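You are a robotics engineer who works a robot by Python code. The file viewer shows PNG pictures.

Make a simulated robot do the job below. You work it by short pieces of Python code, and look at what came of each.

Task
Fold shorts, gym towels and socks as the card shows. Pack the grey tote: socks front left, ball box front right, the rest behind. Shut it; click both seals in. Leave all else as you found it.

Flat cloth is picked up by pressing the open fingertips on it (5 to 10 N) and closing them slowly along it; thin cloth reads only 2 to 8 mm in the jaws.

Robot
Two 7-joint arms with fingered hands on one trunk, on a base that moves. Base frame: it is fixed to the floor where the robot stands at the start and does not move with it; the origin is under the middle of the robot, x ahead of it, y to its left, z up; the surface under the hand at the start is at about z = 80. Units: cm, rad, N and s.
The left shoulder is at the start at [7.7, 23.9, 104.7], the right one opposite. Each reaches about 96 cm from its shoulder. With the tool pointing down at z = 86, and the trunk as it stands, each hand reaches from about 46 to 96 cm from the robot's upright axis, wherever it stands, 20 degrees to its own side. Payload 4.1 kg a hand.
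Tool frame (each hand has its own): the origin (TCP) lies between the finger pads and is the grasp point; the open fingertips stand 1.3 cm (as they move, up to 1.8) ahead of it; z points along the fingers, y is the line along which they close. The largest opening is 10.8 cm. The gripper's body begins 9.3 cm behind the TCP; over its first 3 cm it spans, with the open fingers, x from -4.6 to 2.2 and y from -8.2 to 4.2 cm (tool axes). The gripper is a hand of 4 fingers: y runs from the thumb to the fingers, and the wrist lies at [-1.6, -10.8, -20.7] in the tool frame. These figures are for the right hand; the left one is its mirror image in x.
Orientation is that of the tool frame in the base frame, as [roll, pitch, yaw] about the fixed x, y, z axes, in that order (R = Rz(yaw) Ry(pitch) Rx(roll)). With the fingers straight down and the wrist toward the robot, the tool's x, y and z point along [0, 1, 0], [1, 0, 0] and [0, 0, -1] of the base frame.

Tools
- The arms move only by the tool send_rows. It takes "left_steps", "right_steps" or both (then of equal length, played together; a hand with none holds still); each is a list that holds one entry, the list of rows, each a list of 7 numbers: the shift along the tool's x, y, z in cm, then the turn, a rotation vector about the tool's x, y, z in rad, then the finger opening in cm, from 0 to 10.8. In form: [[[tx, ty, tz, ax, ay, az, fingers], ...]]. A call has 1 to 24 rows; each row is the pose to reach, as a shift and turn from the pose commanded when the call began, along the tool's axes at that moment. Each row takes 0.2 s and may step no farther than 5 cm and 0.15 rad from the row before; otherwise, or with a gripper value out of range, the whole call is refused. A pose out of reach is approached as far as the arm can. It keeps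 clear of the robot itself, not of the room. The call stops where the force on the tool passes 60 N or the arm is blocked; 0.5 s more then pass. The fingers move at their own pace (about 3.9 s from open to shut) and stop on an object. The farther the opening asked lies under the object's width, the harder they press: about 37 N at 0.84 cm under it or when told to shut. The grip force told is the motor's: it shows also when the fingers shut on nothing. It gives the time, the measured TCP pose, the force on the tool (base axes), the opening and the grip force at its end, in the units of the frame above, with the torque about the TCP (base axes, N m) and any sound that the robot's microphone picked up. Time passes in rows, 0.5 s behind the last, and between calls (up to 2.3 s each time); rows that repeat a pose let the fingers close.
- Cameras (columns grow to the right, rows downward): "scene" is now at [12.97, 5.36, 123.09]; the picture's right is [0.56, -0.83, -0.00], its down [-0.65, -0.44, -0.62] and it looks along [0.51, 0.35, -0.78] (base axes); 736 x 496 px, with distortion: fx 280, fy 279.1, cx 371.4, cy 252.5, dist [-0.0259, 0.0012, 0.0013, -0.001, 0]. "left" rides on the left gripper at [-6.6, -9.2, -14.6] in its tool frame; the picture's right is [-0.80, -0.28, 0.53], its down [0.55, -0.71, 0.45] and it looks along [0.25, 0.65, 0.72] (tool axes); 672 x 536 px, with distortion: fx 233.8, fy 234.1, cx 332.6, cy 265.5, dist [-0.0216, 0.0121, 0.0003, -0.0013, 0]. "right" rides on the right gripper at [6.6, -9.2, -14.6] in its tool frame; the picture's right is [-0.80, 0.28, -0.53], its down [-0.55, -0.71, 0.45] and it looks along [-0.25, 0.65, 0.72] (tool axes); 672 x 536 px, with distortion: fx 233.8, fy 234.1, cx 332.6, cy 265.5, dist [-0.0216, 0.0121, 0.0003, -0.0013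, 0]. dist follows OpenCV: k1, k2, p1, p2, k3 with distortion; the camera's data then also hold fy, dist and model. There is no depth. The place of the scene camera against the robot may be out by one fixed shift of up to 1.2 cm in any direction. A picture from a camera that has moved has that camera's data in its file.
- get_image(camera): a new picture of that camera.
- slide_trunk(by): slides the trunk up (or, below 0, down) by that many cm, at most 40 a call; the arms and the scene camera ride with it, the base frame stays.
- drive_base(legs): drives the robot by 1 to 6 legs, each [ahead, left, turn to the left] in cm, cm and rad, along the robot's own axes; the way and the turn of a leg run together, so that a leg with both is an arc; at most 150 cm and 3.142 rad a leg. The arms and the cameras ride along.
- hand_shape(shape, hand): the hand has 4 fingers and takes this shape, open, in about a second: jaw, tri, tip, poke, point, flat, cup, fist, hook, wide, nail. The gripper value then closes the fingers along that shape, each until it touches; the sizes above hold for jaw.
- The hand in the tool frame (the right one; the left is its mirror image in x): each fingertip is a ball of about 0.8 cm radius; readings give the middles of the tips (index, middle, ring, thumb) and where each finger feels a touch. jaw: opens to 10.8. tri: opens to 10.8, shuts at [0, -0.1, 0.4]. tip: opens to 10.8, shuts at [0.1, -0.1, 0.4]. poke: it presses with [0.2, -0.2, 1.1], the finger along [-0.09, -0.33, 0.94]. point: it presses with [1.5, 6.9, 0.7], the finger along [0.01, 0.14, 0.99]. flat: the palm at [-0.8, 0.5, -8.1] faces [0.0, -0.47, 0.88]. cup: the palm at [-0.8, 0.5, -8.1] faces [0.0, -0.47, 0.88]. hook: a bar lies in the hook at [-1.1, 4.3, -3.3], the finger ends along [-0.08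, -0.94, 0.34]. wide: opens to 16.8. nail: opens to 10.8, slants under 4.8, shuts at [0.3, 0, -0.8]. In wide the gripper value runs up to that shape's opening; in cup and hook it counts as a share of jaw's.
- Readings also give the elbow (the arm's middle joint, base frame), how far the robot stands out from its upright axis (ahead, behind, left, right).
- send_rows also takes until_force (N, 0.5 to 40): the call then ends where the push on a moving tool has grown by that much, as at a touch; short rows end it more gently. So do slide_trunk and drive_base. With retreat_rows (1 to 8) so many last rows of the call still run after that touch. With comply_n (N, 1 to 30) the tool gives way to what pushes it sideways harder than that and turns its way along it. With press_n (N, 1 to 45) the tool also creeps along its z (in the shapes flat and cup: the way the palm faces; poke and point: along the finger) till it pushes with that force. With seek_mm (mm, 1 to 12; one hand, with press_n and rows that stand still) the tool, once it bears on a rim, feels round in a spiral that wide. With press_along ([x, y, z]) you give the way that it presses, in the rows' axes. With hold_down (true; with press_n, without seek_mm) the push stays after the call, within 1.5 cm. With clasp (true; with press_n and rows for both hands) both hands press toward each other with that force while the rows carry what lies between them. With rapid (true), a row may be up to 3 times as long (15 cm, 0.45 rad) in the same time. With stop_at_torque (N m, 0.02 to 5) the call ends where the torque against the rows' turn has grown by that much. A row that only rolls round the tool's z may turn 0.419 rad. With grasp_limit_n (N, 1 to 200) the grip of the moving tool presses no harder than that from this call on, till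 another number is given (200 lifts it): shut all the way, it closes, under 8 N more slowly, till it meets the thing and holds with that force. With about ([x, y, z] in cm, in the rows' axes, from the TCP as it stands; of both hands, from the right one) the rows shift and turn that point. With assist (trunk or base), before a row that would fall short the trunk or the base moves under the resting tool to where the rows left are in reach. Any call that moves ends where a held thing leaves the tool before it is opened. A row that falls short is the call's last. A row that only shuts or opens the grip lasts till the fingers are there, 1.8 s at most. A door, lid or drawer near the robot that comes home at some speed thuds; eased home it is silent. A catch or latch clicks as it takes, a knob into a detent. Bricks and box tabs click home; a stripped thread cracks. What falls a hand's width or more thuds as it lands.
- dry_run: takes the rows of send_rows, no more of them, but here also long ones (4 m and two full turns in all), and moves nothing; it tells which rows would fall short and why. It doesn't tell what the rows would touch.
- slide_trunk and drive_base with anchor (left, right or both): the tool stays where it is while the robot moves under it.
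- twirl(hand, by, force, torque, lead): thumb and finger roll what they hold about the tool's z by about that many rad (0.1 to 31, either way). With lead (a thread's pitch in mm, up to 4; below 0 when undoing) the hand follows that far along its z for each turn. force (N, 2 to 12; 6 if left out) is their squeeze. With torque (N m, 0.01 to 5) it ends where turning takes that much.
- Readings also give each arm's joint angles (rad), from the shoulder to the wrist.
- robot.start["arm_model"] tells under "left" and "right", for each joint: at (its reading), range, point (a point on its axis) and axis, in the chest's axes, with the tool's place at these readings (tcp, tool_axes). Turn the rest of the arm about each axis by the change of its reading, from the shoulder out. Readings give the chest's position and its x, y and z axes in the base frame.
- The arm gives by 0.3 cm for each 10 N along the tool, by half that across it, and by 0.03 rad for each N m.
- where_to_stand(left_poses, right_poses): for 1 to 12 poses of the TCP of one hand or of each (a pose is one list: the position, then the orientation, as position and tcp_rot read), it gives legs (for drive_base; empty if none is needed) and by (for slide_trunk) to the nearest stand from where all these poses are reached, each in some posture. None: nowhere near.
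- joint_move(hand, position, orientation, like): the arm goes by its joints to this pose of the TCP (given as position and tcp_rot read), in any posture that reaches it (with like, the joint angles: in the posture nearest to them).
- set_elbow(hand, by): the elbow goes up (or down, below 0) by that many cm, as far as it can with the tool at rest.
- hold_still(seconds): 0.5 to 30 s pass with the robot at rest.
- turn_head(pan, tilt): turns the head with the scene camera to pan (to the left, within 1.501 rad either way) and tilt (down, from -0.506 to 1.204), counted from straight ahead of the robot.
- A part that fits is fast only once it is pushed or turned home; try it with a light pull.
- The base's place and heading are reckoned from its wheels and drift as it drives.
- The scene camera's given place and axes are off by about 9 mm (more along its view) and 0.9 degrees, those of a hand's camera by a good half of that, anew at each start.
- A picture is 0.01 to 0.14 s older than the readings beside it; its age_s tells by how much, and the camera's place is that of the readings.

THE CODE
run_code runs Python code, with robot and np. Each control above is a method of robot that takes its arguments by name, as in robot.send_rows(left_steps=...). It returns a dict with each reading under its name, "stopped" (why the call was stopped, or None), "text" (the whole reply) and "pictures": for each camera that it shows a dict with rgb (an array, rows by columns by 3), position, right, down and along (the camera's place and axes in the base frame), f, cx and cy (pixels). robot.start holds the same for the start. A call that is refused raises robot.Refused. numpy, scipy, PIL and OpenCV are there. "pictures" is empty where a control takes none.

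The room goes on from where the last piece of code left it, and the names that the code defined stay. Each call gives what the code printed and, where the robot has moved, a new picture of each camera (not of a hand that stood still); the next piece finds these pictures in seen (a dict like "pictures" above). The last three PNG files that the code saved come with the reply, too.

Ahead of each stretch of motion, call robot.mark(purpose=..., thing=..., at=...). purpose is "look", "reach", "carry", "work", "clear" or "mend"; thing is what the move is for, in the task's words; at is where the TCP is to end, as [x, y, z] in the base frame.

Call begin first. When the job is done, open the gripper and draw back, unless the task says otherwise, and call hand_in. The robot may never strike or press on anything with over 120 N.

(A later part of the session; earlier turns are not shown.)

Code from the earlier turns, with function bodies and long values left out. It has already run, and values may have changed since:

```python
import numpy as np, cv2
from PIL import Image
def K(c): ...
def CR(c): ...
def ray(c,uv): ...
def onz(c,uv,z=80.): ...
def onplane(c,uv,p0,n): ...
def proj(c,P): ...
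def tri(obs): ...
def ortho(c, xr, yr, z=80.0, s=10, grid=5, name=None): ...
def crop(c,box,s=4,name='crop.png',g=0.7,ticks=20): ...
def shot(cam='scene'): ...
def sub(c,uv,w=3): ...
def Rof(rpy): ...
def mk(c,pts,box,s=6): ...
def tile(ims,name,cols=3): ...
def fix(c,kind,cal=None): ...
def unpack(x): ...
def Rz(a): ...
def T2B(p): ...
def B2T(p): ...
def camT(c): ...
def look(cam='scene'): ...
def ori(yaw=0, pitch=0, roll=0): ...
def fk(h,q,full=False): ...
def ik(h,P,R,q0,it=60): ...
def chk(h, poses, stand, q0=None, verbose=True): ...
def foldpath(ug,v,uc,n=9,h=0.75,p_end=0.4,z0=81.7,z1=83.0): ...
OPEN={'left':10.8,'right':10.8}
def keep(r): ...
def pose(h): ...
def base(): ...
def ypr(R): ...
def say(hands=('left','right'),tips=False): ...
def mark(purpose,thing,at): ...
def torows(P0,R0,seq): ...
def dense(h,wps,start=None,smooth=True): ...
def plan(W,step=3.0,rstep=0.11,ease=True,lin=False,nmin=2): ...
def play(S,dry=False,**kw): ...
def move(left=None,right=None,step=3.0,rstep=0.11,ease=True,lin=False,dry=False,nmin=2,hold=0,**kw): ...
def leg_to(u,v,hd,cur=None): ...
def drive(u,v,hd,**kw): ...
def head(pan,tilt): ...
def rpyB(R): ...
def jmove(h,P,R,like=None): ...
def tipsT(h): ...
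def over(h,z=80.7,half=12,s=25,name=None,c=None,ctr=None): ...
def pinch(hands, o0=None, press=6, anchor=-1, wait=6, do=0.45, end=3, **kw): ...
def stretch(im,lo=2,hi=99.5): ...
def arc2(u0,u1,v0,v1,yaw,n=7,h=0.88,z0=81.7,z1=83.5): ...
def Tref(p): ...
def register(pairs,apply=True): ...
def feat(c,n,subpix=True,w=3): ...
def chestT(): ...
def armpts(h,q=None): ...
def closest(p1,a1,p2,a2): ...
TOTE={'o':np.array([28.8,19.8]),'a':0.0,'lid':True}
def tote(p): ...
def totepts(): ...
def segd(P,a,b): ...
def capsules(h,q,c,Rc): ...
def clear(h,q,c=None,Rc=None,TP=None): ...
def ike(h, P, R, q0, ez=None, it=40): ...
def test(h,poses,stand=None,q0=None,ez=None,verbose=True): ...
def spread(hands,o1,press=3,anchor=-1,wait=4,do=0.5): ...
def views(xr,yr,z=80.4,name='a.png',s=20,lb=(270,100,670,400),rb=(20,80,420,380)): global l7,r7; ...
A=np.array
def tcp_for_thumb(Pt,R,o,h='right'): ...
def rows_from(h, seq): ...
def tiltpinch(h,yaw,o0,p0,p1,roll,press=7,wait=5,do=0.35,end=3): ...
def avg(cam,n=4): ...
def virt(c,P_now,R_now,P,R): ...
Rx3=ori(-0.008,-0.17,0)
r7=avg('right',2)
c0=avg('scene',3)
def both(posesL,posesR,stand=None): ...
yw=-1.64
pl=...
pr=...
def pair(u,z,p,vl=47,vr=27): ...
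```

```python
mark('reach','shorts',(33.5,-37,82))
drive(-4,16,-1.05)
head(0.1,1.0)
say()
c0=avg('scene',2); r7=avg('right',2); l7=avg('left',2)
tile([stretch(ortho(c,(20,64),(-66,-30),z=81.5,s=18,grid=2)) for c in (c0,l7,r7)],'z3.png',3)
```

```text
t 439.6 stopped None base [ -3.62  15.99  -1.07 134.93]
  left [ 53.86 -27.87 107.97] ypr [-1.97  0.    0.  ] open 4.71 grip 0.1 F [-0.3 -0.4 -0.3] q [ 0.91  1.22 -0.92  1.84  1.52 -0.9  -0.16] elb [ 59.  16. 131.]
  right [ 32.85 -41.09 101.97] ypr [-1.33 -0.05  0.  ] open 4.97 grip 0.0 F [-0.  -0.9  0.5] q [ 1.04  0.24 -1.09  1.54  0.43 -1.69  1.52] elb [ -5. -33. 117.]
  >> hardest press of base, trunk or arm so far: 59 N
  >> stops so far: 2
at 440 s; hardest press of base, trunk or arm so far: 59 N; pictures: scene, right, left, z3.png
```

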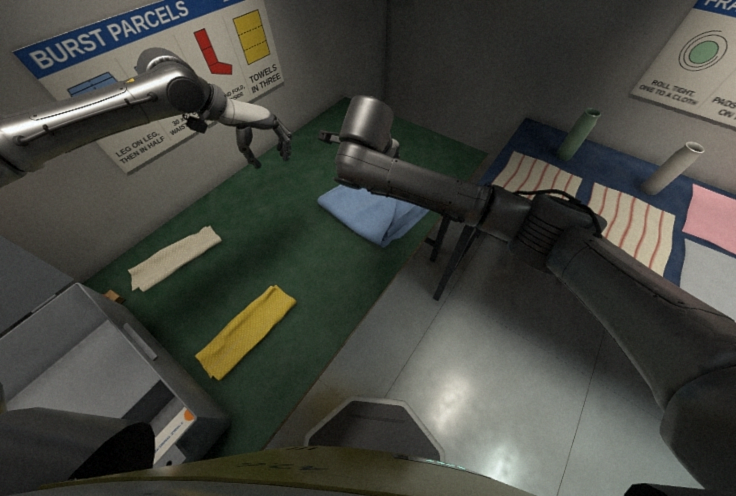

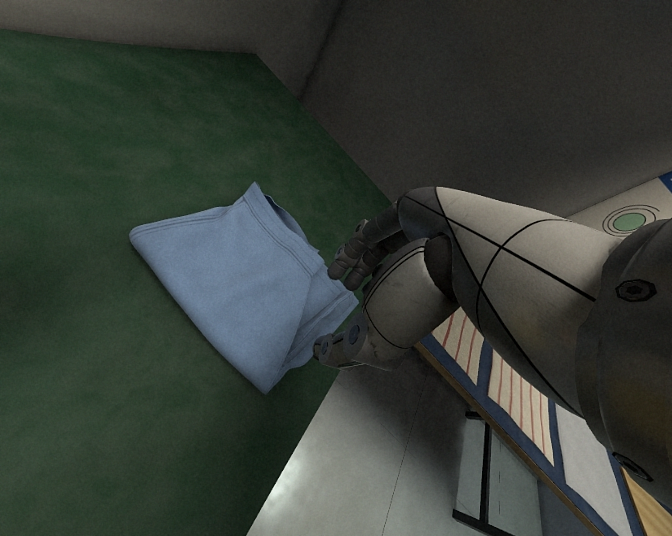

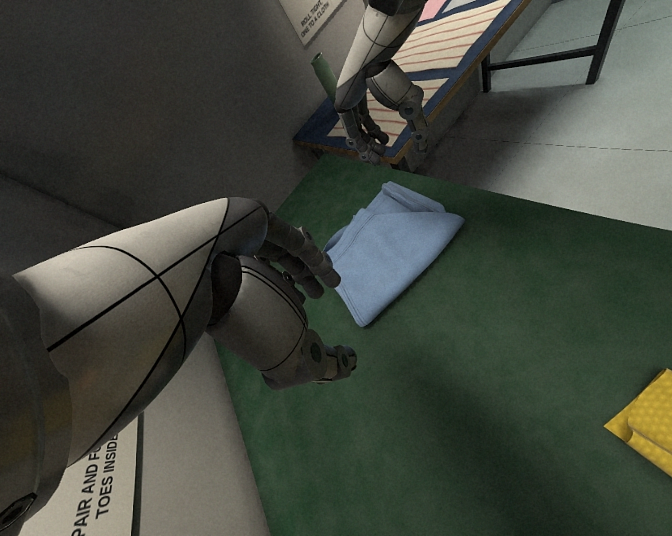

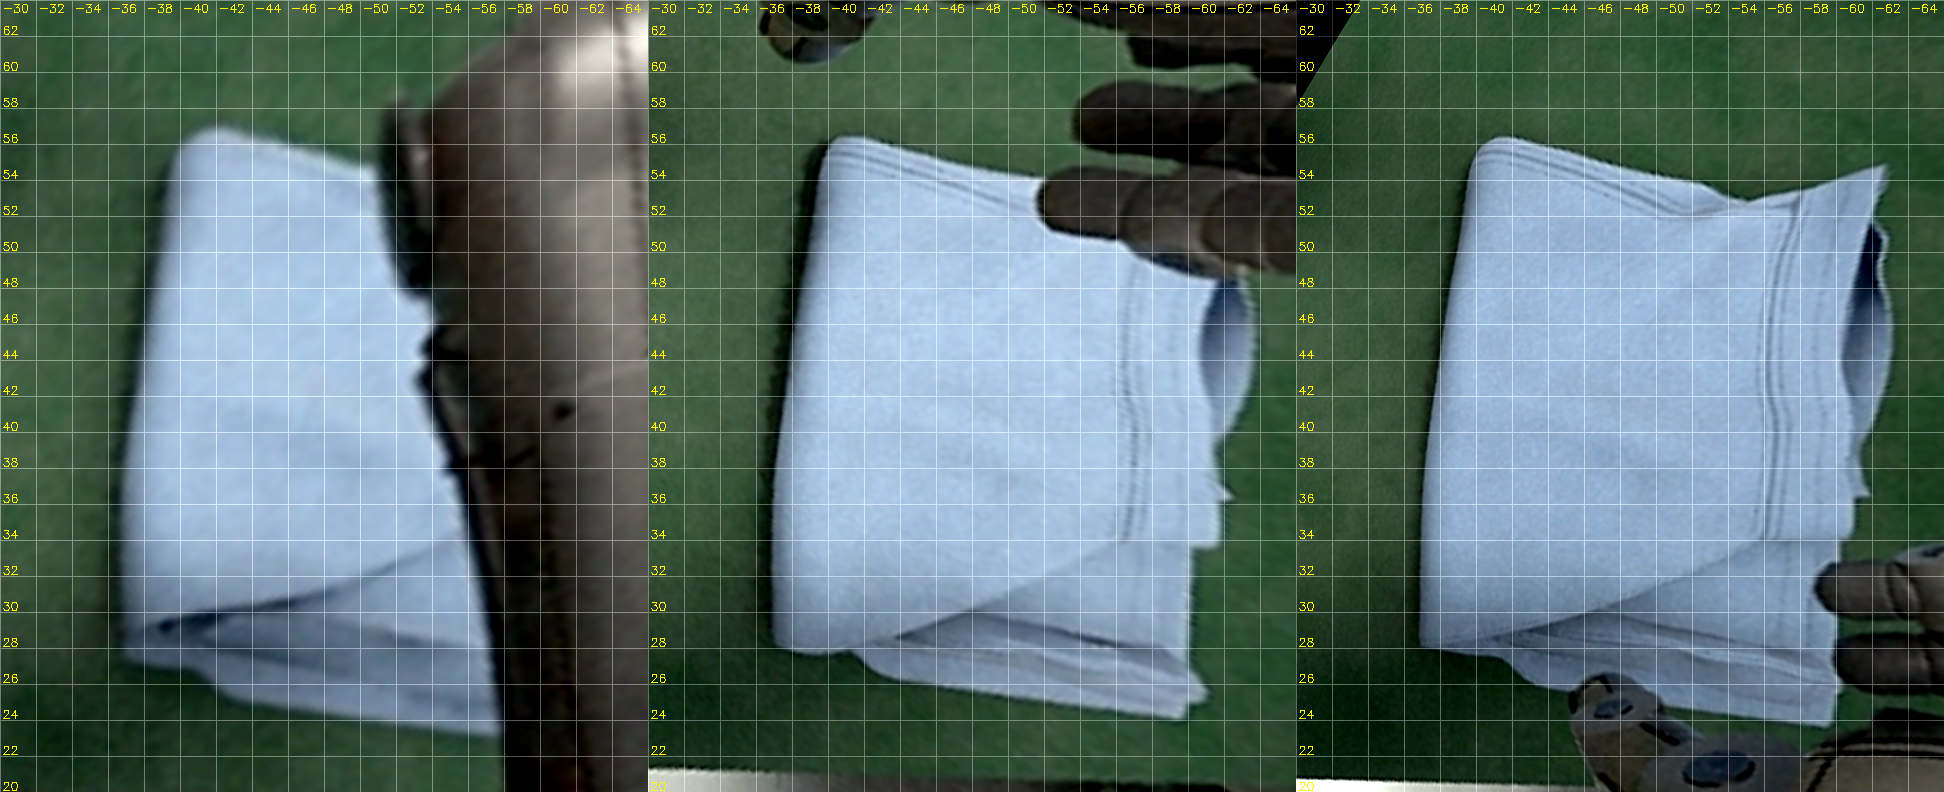

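```python
yL,yR=-1.72,-1.62
RL=ori(yL,0.17,-0.05); RR=ori(yR,0.17,0.06)
gL=tcp_for_thumb([51.7,-37.9,80.95],RL,6.0,'left'); gR=tcp_for_thumb([33.0,-35.7,80.95],RR,6.0,'right')
print(gL,gR)
test('left',[(gL,RL)]); test('right',[(gR,RR)])
move(left=[(gL+[0.5,2,9],RL,6.0),(gL+[0,0,4],RL,6.0),(gL+[0,0,0.7],RL,6.0)],right=[(gR+[0,0,9],RR,6.0),(gR+[0,0,4],RR,6.0),(gR+[0,0,0.7],RR,6.0)],step=2.6)
say(tips=True)
r7=avg('right',2); l7=avg('left',2)
tile([stretch(over('left',81.5,10,40,c=l7)),stretch(over('right',81.5,10,40,c=r7))],'z3.png',2)
```

```text
[ 50.87 -41.51  81.9 ] [ 33.1  -39.4   81.91]
left [ 50.87 -41.51  81.9 ] err 0.0 margin 1.01 j1 elbow [ 48.   3. 114.] clear palm 5.7 fore 17.3
right [ 33.1  -39.4   81.91] err 0.0 margin 0.39 j1 elbow [ -2. -23. 109.] clear palm 5.6 fore 11.3
t 443.3 stopped None base [ -3.62  15.99  -1.07 134.98]
  left [ 50.95 -41.52  82.55] ypr [-1.72  0.17 -0.05] open 5.9 grip 0.0 F [-2.  -0.3  0.1] q [ 0.79  0.62 -1.03  1.1   1.29 -0.45 -0.22] elb [ 48.   3. 114.]
    tips [[-0.94, 3.67, 0.39], [1.01, 3.69, 0.38], [2.8, 3.75, 0.04], [0.38, -3.84, 0.29]]
  right [ 33.11 -39.37  82.62] ypr [-1.62  0.17  0.06] open 5.93 grip 0.0 F [0.7 0.4 1.3] q [ 0.85  0.02 -1.38  1.04  0.06 -1.46  2.  ] elb [ -2. -24. 109.]
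    tips [[0.88, 3.84, 0.38], [-0.96, 3.85, 0.42], [-2.86, 3.77, 0.08], [-0.42, -3.77, 0.29]]
  >> left joints allow a turn about the tool's z of: [0.0, 0.0]
  >> right joints allow a turn about the tool's z of: [0.524, -2.618]
  >> hardest press of base, trunk or arm so far: 59 N
  >> stops so far: 2
at 443 s; hardest press of base, trunk or arm so far: 59 N; pictures: scene, right, left, z3.png
```

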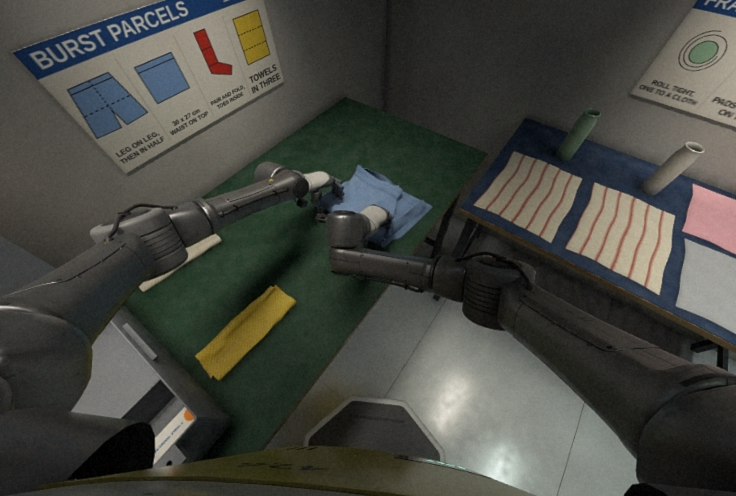

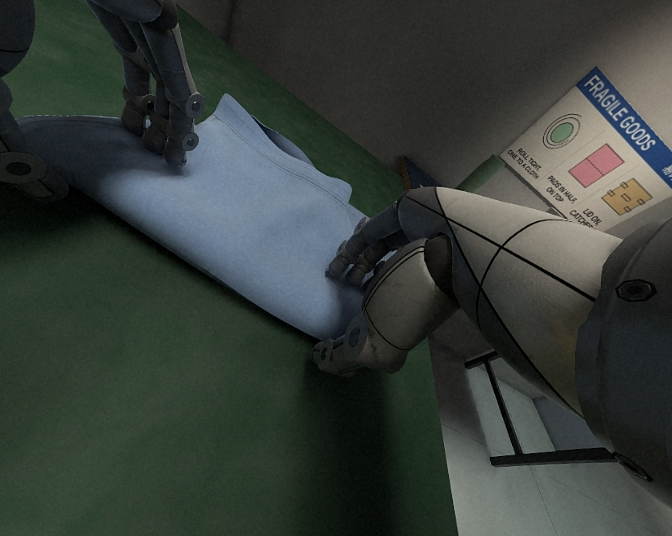

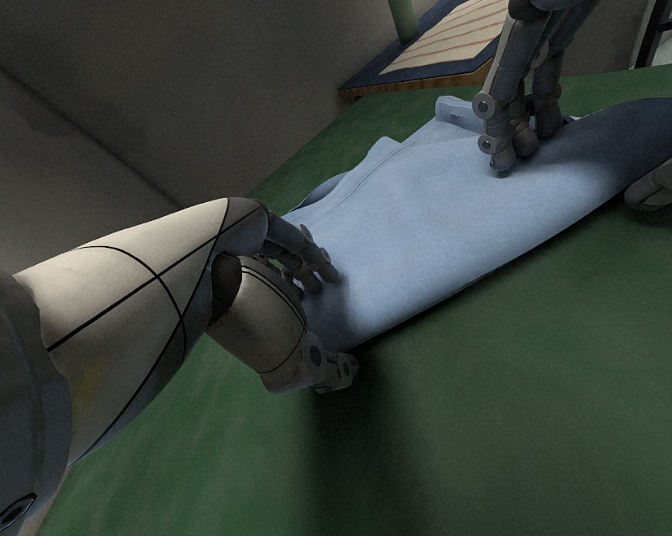

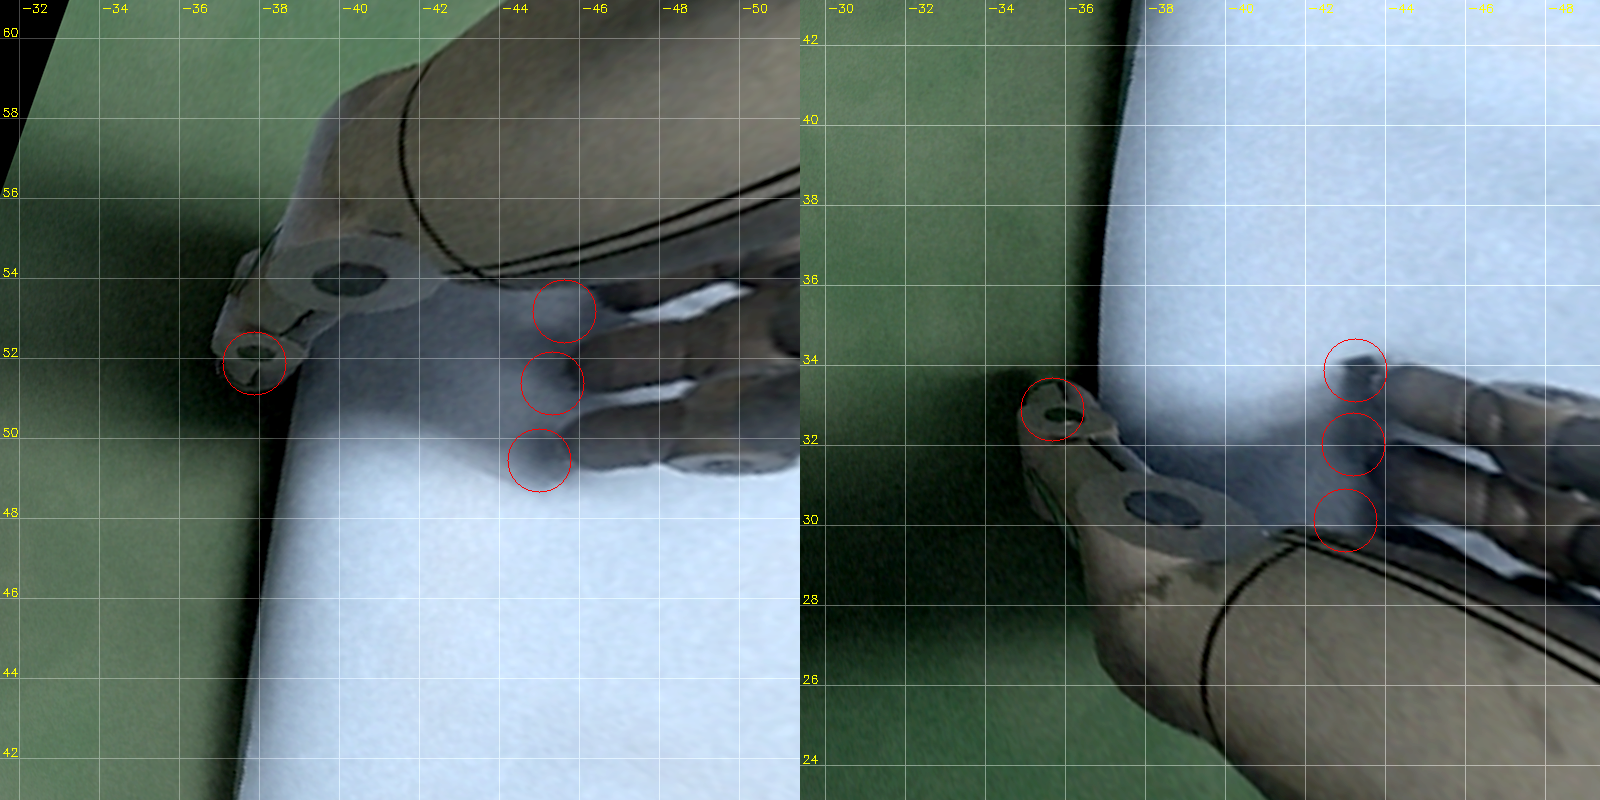

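```python
rl=tiltpinch('left',yL,6.0,0.17,0.3,-0.05,wait=5,do=0.4,end=3); rr=tiltpinch('right',yR,6.0,0.17,0.3,0.06,wait=5,do=0.4,end=3)
print(len(rl))
mark('work','shorts',(33,-37,82))
keep(robot.send_rows(left_steps=[rl],right_steps=[rr],press_n=7)); OPEN['left']=OPEN['right']=0.0
say(tips=True)
PL,_=pose('left'); PR,_=pose('right')
mark('carry','shorts',(51,27,85))
move(left=[(PL+[-0.2,-1.5,7],ori(yL,0.25,-0.04),0)],right=[(PR+[-0.1,-1.5,7],ori(yR,0.25,0.04),0)],step=1.6)
say()
r7=avg('right',2); l7=avg('left',2)
tile([stretch(crop(l7,(270,60,670,460),s=2.2,name=None,g=0.7)),stretch(crop(r7,(20,60,420,460),s=2.2,name=None,g=0.7))],'z3.png',2)
```

```text
20
t 447.8 stopped None base [ -3.62  15.99  -1.07 134.99]
  left [ 51.08 -39.4   81.44] ypr [-1.72  0.32 -0.05] open 1.38 grip 37.3 F [-3.7 -4.5 11.1] q [ 0.68  0.66 -0.96  1.16  1.42 -0.3  -0.42] elb [ 49.   7. 113.]
    tips [[-0.99, 1.58, 0.42], [1.0, 1.65, 0.32], [2.72, 1.43, 0.05], [-0.27, -0.2, -0.15]]
  right [ 33.34 -36.96  81.58] ypr [-1.62  0.31  0.06] open 1.3 grip 36.9 F [ 3.7 -2.3 10. ] q [ 0.81 -0.06 -1.47  0.96 -0.07 -1.5   2.1 ] elb [ -1. -21. 108.]
    tips [[0.68, 1.84, 0.47], [-0.96, 1.72, 0.42], [-2.77, 0.87, -0.11], [0.31, -0.06, -0.14]]
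  >> left_mean force: [-3.29, -4.94, 10.67]
  >> right_mean force: [3.23, -2.4, 9.99]
  >> left joints allow a turn about the tool's z of: [0.0, 0.0]
  >> right joints allow a turn about the tool's z of: [0.349, -2.967]
  >> hardest press of base, trunk or arm so far: 59 N
  >> stops so far: 2
t 449.8 stopped None base [ -3.62  15.99  -1.07 134.93]
  left [ 50.98 -40.73  87.86] ypr [-1.72  0.23 -0.04] open 0.96 grip 37.6 F [-2.3 -1.3 -1.4] q [ 0.72  0.72 -0.94  1.32  1.11 -0.48 -0.05] elb [ 51.   7. 115.]
  right [ 33.17 -38.54  88.15] ypr [-1.62  0.24  0.04] open 0.88 grip 37.0 F [ 1.2 -1.2  0.1] q [ 0.9   0.05 -1.39  1.2   0.06 -1.65  2.  ] elb [ -2. -26. 111.]
  >> left joints allow a turn about the tool's z of: [0.0, -0.349]
  >> right joints allow a turn about the tool's z of: [0.698, -2.269]
  >> hardest press of base, trunk or arm so far: 59 N
  >> stops so far: 2
at 450 s; hardest press of base, trunk or arm so far: 59 N; pictures: scene, right, left, z3.png
```

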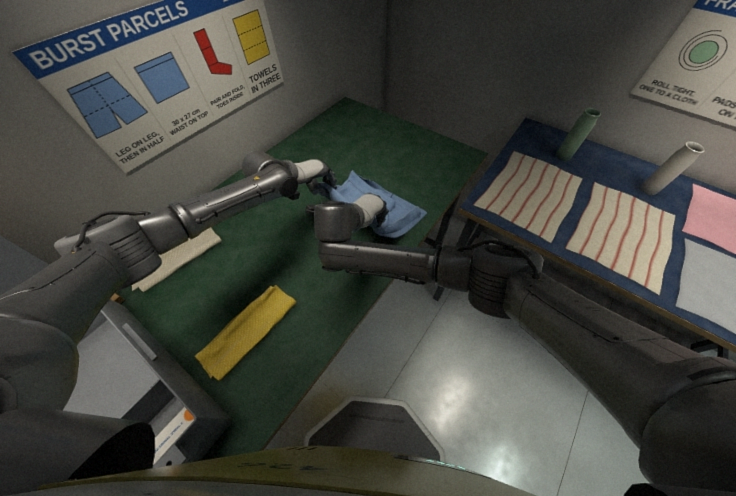

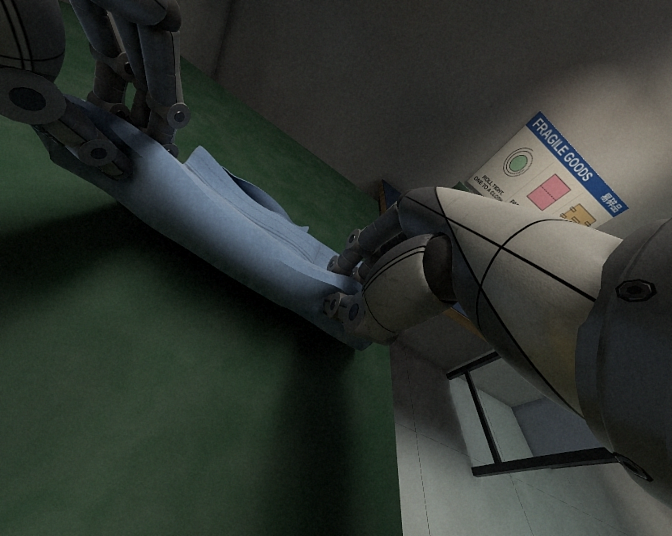

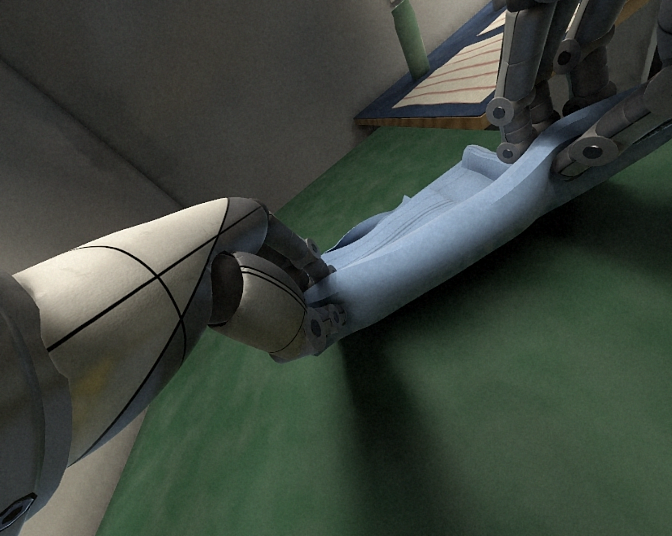

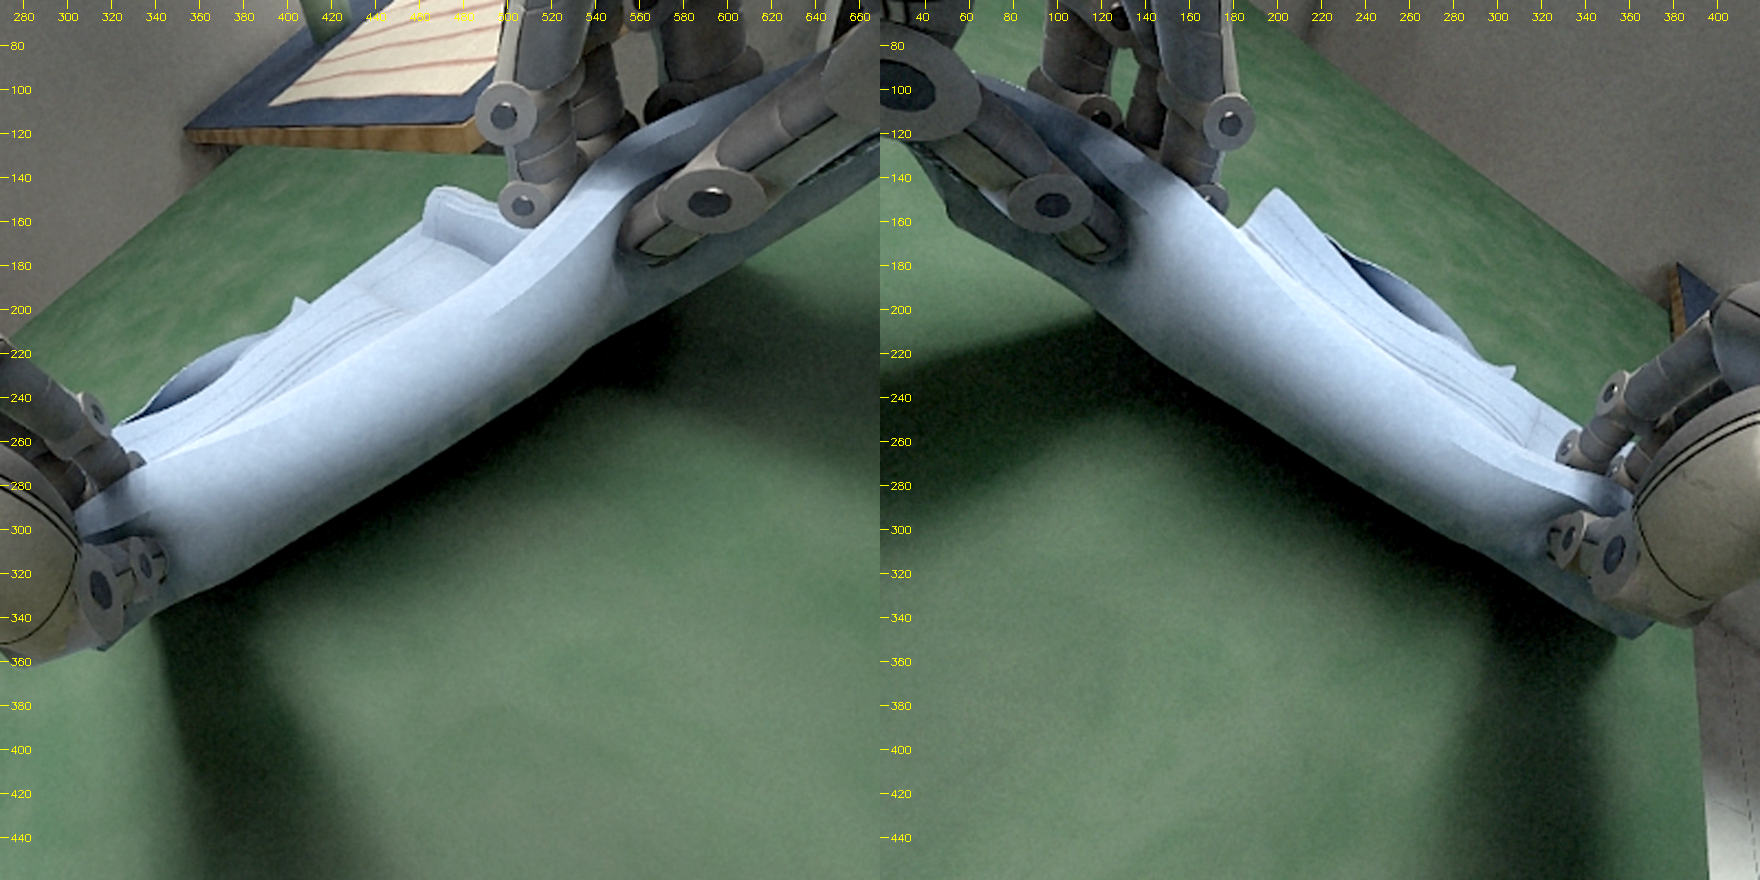

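```python
def pairpose(ctr,psi,pitch,sep,o=0,dl=-0.02,dr=0.04,rl=0.0,rr=0.0):
    ctr=A(ctr,float); e=A([-np.sin(psi),np.cos(psi),0])*sep/2
    return (ctr+e,ori(psi+dl,pitch,rl),o),(ctr-e,ori(psi+dr,pitch,rr),o)
def pmove(seq,**kw):
    return move(left=[s[0] for s in seq],right=[s[1] for s in seq],**kw)
def ptest(seq,stand=None):
    test('left',[s[0][:2] for s in seq],stand=stand); test('right',[s[1][:2] for s in seq],stand=stand)
SEP=17.7
seq=[pairpose((41,-45.5,98),-1.69,0.18,SEP),pairpose((39,-50,107.5),-1.6,0.1,SEP),pairpose((34,-47,110),-1.35,0.08,SEP),pairpose((28.1,-41.9,110.5),-1.07,0.08,SEP)]
ptest(seq)
pmove(seq,step=2.2,rstep=0.07)
keep(robot.slide_trunk(by=12))
say()
c0=avg('scene',2)
Image.fromarray(stretch(crop(c0,(250,40,500,290),s=4,name=None,g=0.7))).save('z3.png')
```

```text
left [ 49.79 -46.55  98.  ] err 0.0 margin 1.08 j1 elbow [ 51.   2. 119.] clear palm 21.8 fore 24.5
left [ 47.85 -50.26 107.5 ] err 0.0 margin 1.04 j1 elbow [ 50.  -3. 124.] clear elbow 28.7 fore 30.6
left [ 42.64 -45.06 110.  ] err 0.0 margin 0.82 j5 elbow [ 52.  -0. 123.] clear elbow 26.3 fore 28.2
left [ 35.86 -37.65 110.5 ] err 0.0 margin 0.42 j5 elbow [ 51.   0. 120.] clear upper 25.0 fore 27.6
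right [ 32.21 -44.45  98.  ] err 0.0 margin 0.26 j5 elbow [ -2. -30. 116.] clear palm 21.8 fore 27.2
right [ 30.15 -49.74 107.5 ] err 0.0 margin 0.25 j5 elbow [ -5. -35. 121.] clear palm 31.3 fore 34.6
right [ 25.36 -48.94 110.  ] err 0.0 margin 0.31 j5 elbow [-12. -37. 121.] clear elbow 32.9 fore 34.8
right [ 20.34 -46.15 110.5 ] err 0.0 margin 0.43 j5 elbow [-20. -38. 120.] clear elbow 32.6 fore 34.5
t 459.9 stopped None base [ -3.62  15.99  -1.07 143.33]
  left [ 35.82 -37.75 118.66] ypr [-1.09  0.07 -0.  ] open 0.78 grip 36.4 F [-1.3 -1.3 -2.6] q [ 0.93  0.66 -0.95  2.02  0.49 -1.61  1.25] elb [ 50.   1. 128.]
  right [ 20.27 -46.25 118.77] ypr [-1.03  0.07 -0.  ] open 0.65 grip 36.5 F [ 0.1  0.3 -1. ] q [ 0.98  0.68 -1.    2.02  0.51 -1.58  1.28] elb [-20. -38. 130.]
  >> right hand out of reach, approached as far as the arm can: row 1
  >> hardest press of base, trunk or arm so far: 59 N
  >> stops so far: 2
at 460 s; hardest press of base, trunk or arm so far: 59 N; pictures: scene, right, left, z3.png
```

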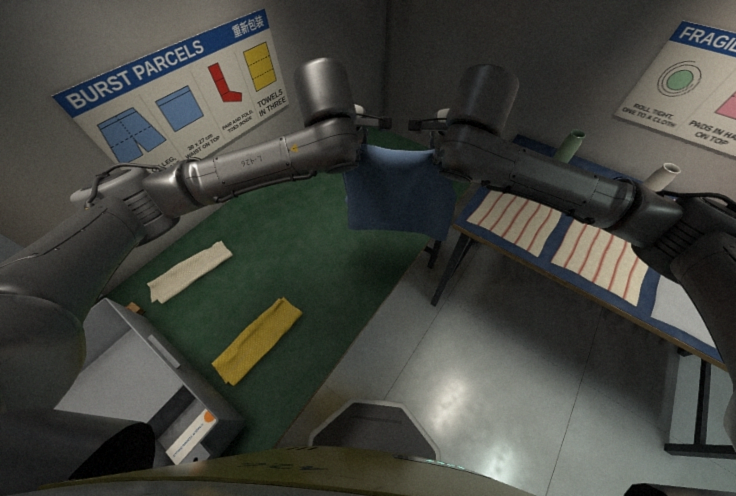

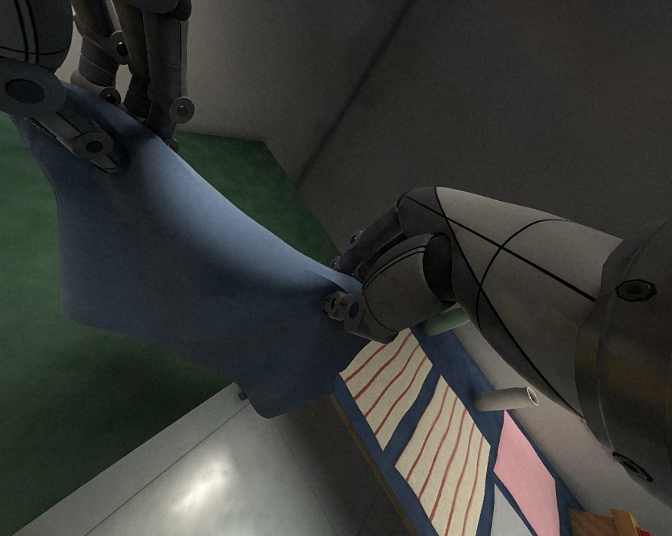

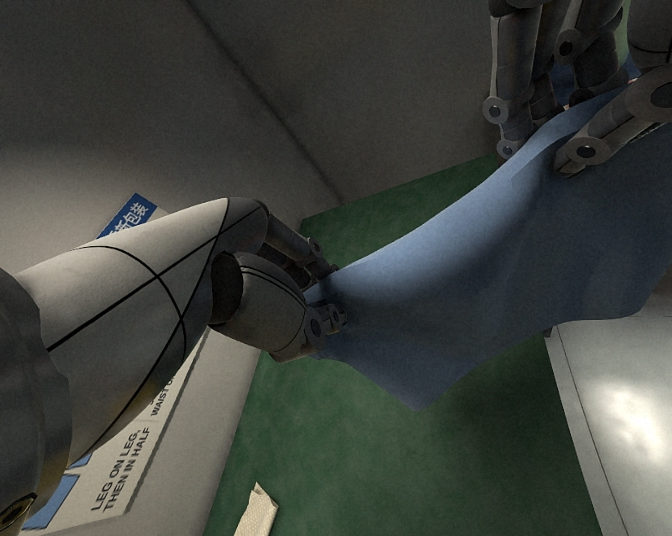

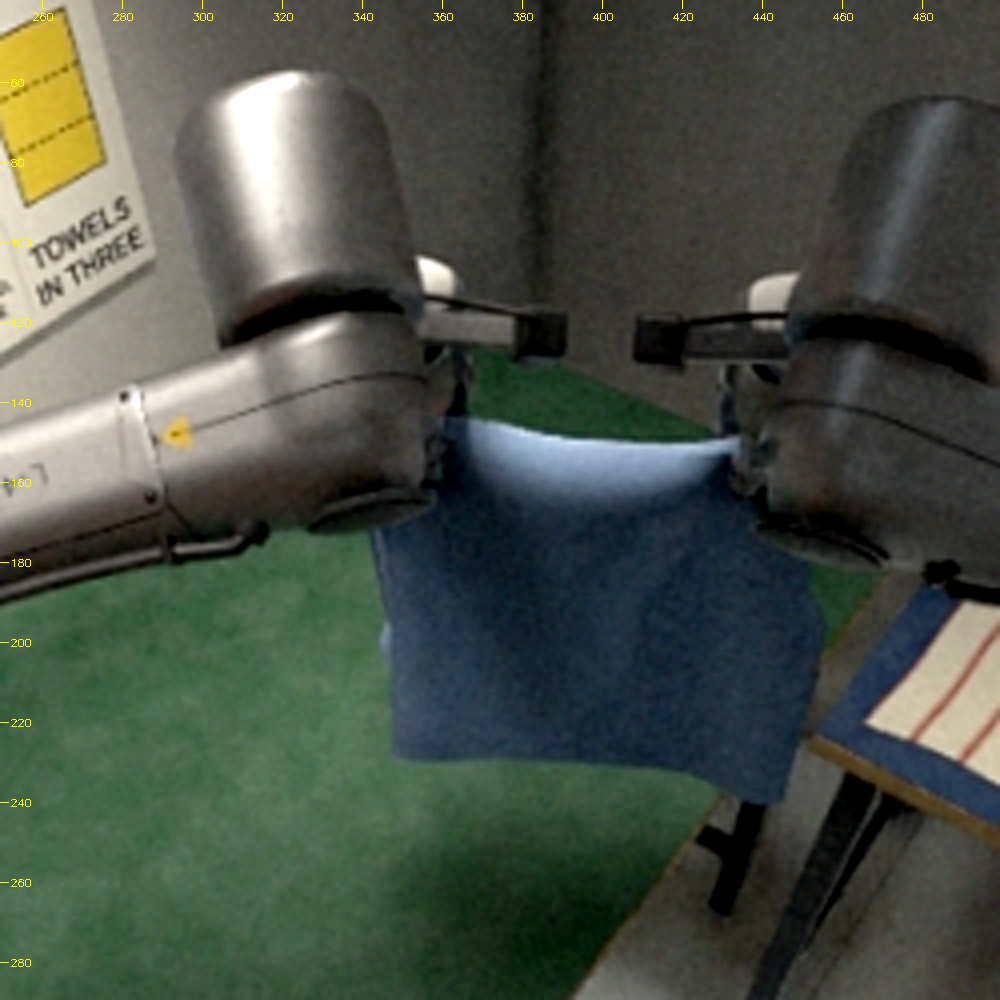

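```python
r7=look('right'); l7=look('left')
pL=tri([(c0,(348,229)),(l7,(415,410)),(r7,(63,318))]); pR=tri([(c0,(444,240)),(l7,(640,314)),(r7,(268,417))])
print(pL,pR)
PL,_=pose('left'); PR,_=pose('right'); ctr=(PL+PR)/2; ey=A([np.cos(-1.07),np.sin(-1.07),0]); ex=A([-ey[1],ey[0],0])
for p in (pL[0],pR[0]): print((p-ctr)@ey,(p-ctr)@ex,p[2]-ctr[2])
ptest([pairpose((28.1,-41.9,122),-1.07,0.08,SEP)])
```

```text
(array([ 36.41, -32.77,  96.59]), [0.2578576284016817, 0.21980562877195162, 0.47100238254990745]) (array([ 12.96, -45.49,  95.06]), [0.15396737696358684, 0.34443647377478004, 0.19634068724920603])
-4.083499872266667 11.765945818329975 -22.129619290816265
-4.189078705449619 -14.910819134307463 -23.654660434604125
left [ 35.86 -37.65 122.  ] err 0.0 margin 0.36 j5 elbow [ 51.  -0. 130.] clear elbow 28.6 fore 30.6
right [ 20.34 -46.15 122.  ] err 0.0 margin 0.39 j5 elbow [-20. -39. 131.] clear elbow 43.6 fore 45.5
at 462 s; hardest press of base, trunk or arm so far: 59 N; pictures: none, as the robot has not moved
```

```python
pmove([pairpose((28.1,-41.9,122.3),-1.07,0.08,SEP)],step=1.5)
drive(-12,38.2,0.0)
head(0.0,1.0)
say()
c0=avg('scene',2); r7=avg('right',2); l7=avg('left',2)
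tile([stretch(ortho(c,(24,82),(14,60),z=94.9,s=14,grid=2)) for c in (c0,l7,r7)],'z3.png',3)
```

```text
t 468.6 stopped None base [-12.96  37.03  -0.01 143.33]
  left [ 53.52  46.34 122.39] ypr [-0.03  0.08 -0.  ] open 0.73 grip 36.3 F [-0.8 -1.8 -1.1] q [ 0.98  0.67 -0.91  2.05  0.54 -1.67  1.25] elb [ 28.  77. 130.]
  right [ 53.4   28.67 122.39] ypr [0.04 0.08 0.01] open 0.65 grip 37.0 F [ 0.3 -0.2  0.1] q [ 1.02  0.69 -0.96  2.05  0.57 -1.62  1.27] elb [ 28.  -3. 131.]
  >> hardest press of base, trunk or arm so far: 59 N
  >> stops so far: 2
at 469 s; hardest press of base, trunk or arm so far: 59 N; pictures: scene, right, left, z3.png
```

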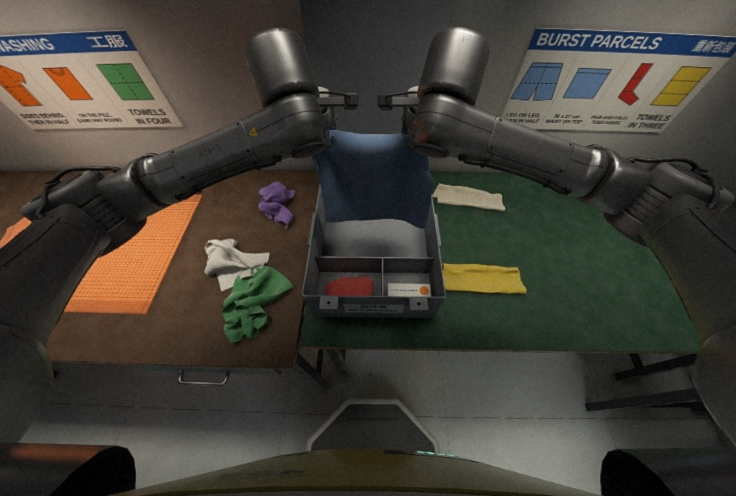

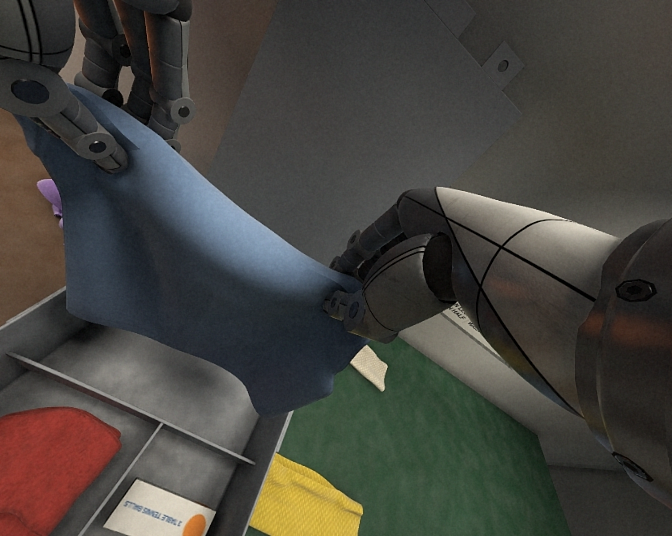

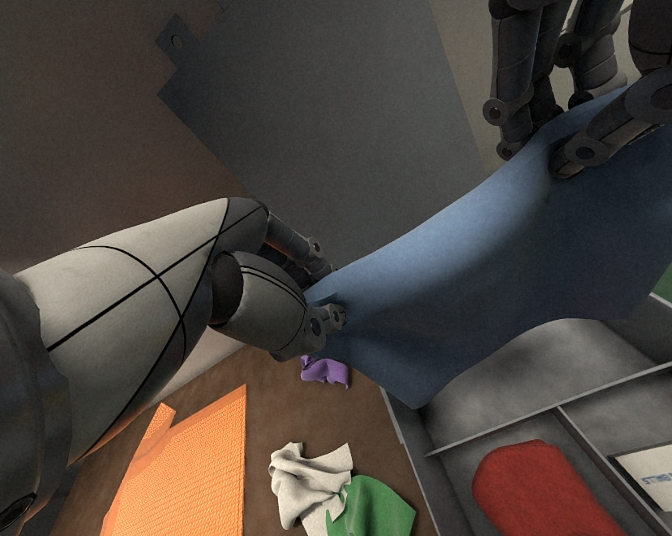

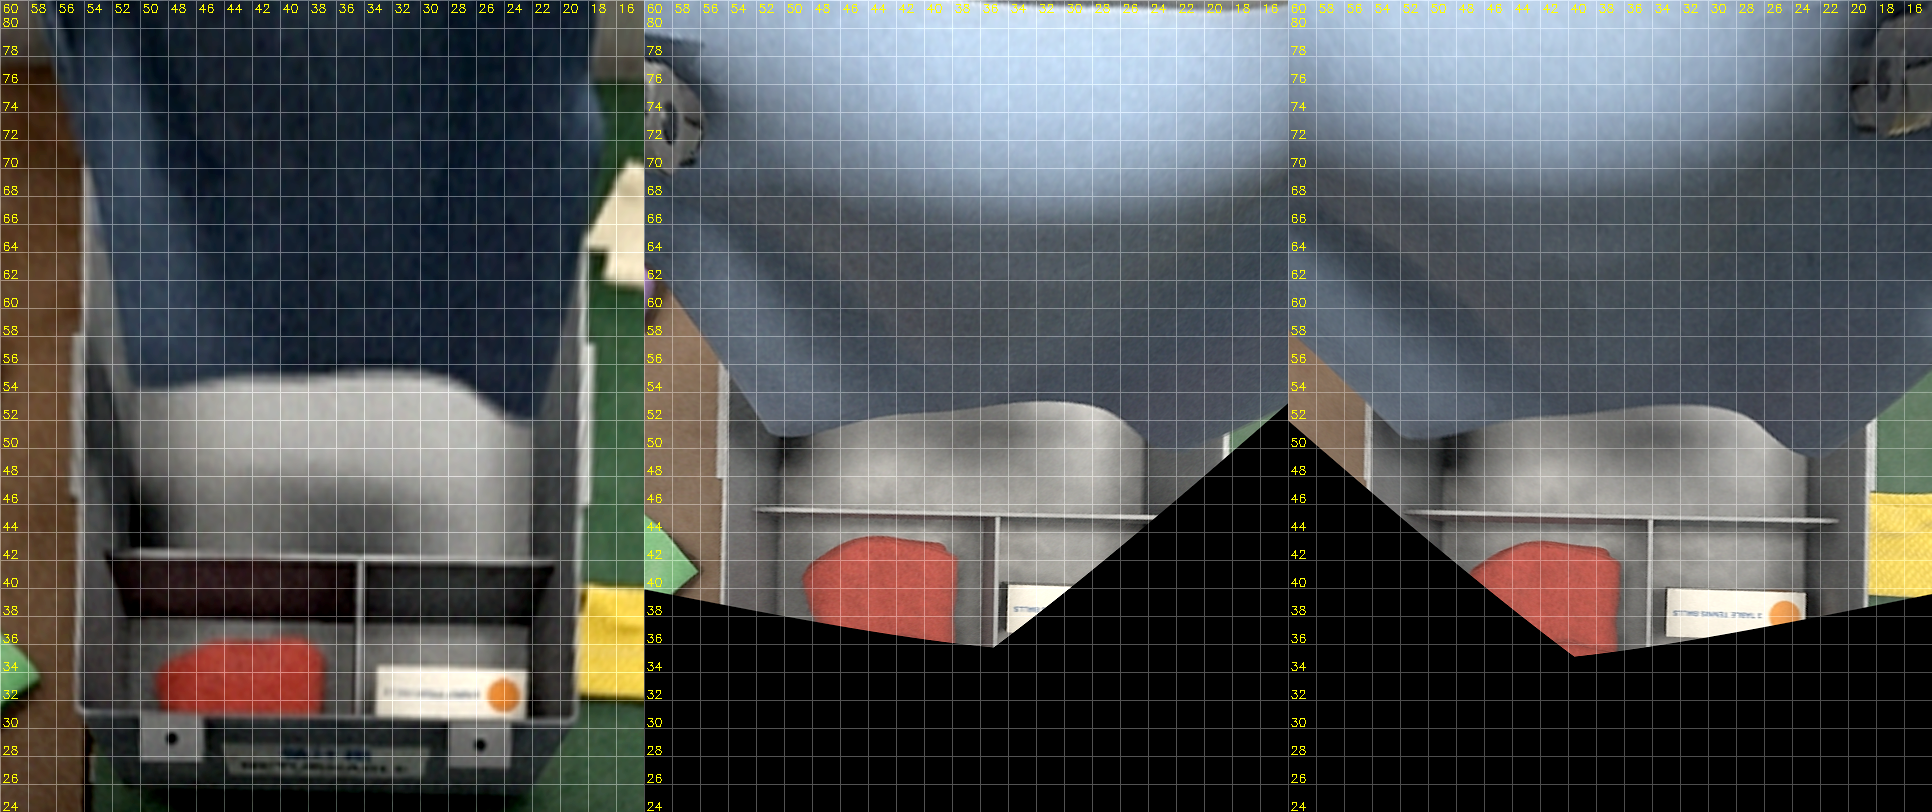

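```python
def onv(c,uv,v):
    p0=A(c['position']); p1=onz(c,uv,0.0)[0]; d=p1-p0
    # ray direction sign: make it point along the view
    if d@A(c['along'])<0: d=-d
    return p0+d*(v-p0[1])/d[1]
for c,uv,v in [(l7,(177,41),47.2),(r7,(503,66),25.2),(l7,(157,97),54.0),(r7,(524,110),18.3),(l7,(432,3),18.3),(l7,(486,168),18.3),(r7,(268,3),54),(r7,(216,168),54),(r7,(460,190),18.3),(l7,(247,195),54)]:
    print(uv,onv(c,uv,v).round(1))
TOTE['o']=np.array([30.3,18.6]); TOTE['a']=-0.012
seq=[pairpose((66,37.4,119),0,0.35,SEP),pairpose((72.8,37.4,112),0,0.55,SEP),pairpose((73,37.4,105.5),0,0.55,SEP)]
seq2=[pairpose((70.3,37.4,103),0,0.5,SEP),pairpose((63.5,37.4,97),0,0.35,SEP),pairpose((56.5,37.4,90.5),0,0.2,SEP),pairpose((52.5,37.4,86.8),0,0.08,SEP),pairpose((51.8,37.4,85.3),0,0.03,SEP)]
ptest(seq+seq2)
```

```text
(177, 41) [ 93.6  47.2 142.2]
(503, 66) [ 84.5  25.2 141. ]
(157, 97) [ 89.3  54.  139.8]
(524, 110) [ 86.5  18.3 140.1]
(432, 3) [ 82.5  18.3 126.2]
(486, 168) [ 76.8  18.3 102.3]
(268, 3) [ 84.6  54.  128.7]
(216, 168) [ 82.5  54.  102.1]
(460, 190) [ 78.9  18.3 129.1]
(247, 195) [ 83.1  54.  123.7]
left [ 66.    46.25 119.  ] err 0.0 margin 0.77 j5 elbow [ 29.  75. 128.] clear palm 12.4 fore 29.1
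left [ 72.8   46.25 112.  ] err 0.0 margin 0.86 j1 elbow [ 27.  71. 124.] clear palm 6.1 fore 19.2
left [ 73.    46.25 105.5 ] err 0.0 margin 0.79 j1 elbow [ 26.  68. 121.] clear palm 5.1 fore 12.9
left [ 70.3   46.25 103.  ] err 0.0 margin 0.80 j1 elbow [ 25.  69. 120.] clear palm 7.2 fore 11.7
left [63.5  46.25 97.  ] err 0.0 margin 0.83 j1 elbow [ 22.  71. 117.] clear palm 7.4 fore 9.2
left [56.5  46.25 90.5 ] err 0.0 margin 0.84 j1 elbow [ 19.  72. 115.] clear palm 3.1 fore 6.0
left [52.5  46.25 86.8 ] err 0.0 margin 0.84 j1 elbow [ 18.  72. 114.] clear palm 2.4 fore 4.2
left [51.8  46.25 85.3 ] err 0.0 margin 0.83 j1 elbow [ 18.  72. 114.] clear palm 2.4 fore 3.7
right [ 66.    28.55 119.  ] err 0.0 margin 0.80 j5 elbow [ 29.  -0. 129.] clear palm 12.1 fore 29.3
right [ 72.8   28.55 112.  ] err 0.0 margin 0.85 j1 elbow [ 27.   4. 124.] clear palm 5.8 fore 19.7
right [ 73.    28.55 105.5 ] err 0.0 margin 0.78 j1 elbow [ 26.   6. 121.] clear palm 4.9 fore 13.7
right [ 70.3   28.55 103.  ] err 0.0 margin 0.79 j1 elbow [ 25.   5. 120.] clear palm 6.9 fore 12.4
right [63.5  28.55 97.  ] err 0.0 margin 0.83 j1 elbow [ 22.   3. 118.] clear palm 9.3 fore 9.9
right [56.5  28.55 90.5 ] err 0.0 margin 0.84 j1 elbow [ 19.   2. 116.] clear palm 5.8 fore 6.7
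right [52.5  28.55 86.8 ] err 0.0 margin 0.83 j1 elbow [ 18.   2. 115.] clear fore 4.3 fore 4.3
right [51.8  28.55 85.3 ] err 0.0 margin 0.82 j1 elbow [ 18.   2. 115.] clear palm 3.4 fore 3.8
at 469 s; hardest press of base, trunk or arm so far: 59 N; pictures: none, as the robot has not moved
```

```python
seq=[pairpose((64,37.4,120.5),0,0.2,SEP),pairpose((67,37.4,113),0,0.35,SEP),pairpose((72,37.4,108.5),0,0.5,SEP),pairpose((73,37.4,105.3),0,0.55,SEP)]
pmove(seq,step=1.8,rstep=0.06)
say()
c0=avg('scene',2); r7=avg('right',2); l7=avg('left',2)
tile([stretch(crop(c0,(290,130,460,300),s=5,name=None,g=0.7)),stretch(crop(r7,(20,180,420,536),s=2.3,name=None,g=0.7))],'z3.png',2)
```

```text
t 475.6 stopped None base [-12.96  37.03  -0.01 143.38]
  left [ 73.07  46.34 105.39] ypr [-0.02  0.55  0.  ] open 0.65 grip 37.0 F [ 0.4 -3.8 -2.2] q [ 0.84  0.39 -1.04  1.09 -0.33 -0.74  1.52] elb [ 26.  69. 121.]
  right [ 72.98  28.59 105.31] ypr [0.04 0.55 0.  ] open 0.62 grip 36.9 F [ 0.1  2.3 -0.2] q [ 0.85  0.37 -1.05  1.07 -0.33 -0.71  1.51] elb [ 26.   6. 121.]
  >> left joints allow a turn about the tool's z of: [1.745, -0.698]
  >> right joints allow a turn about the tool's z of: [0.698, -1.571]
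  >> hardest press of base, trunk or arm so far: 59 N
  >> stops so far: 2
at 476 s; hardest press of base, trunk or arm so far: 59 N; pictures: scene, right, left, z3.png
```

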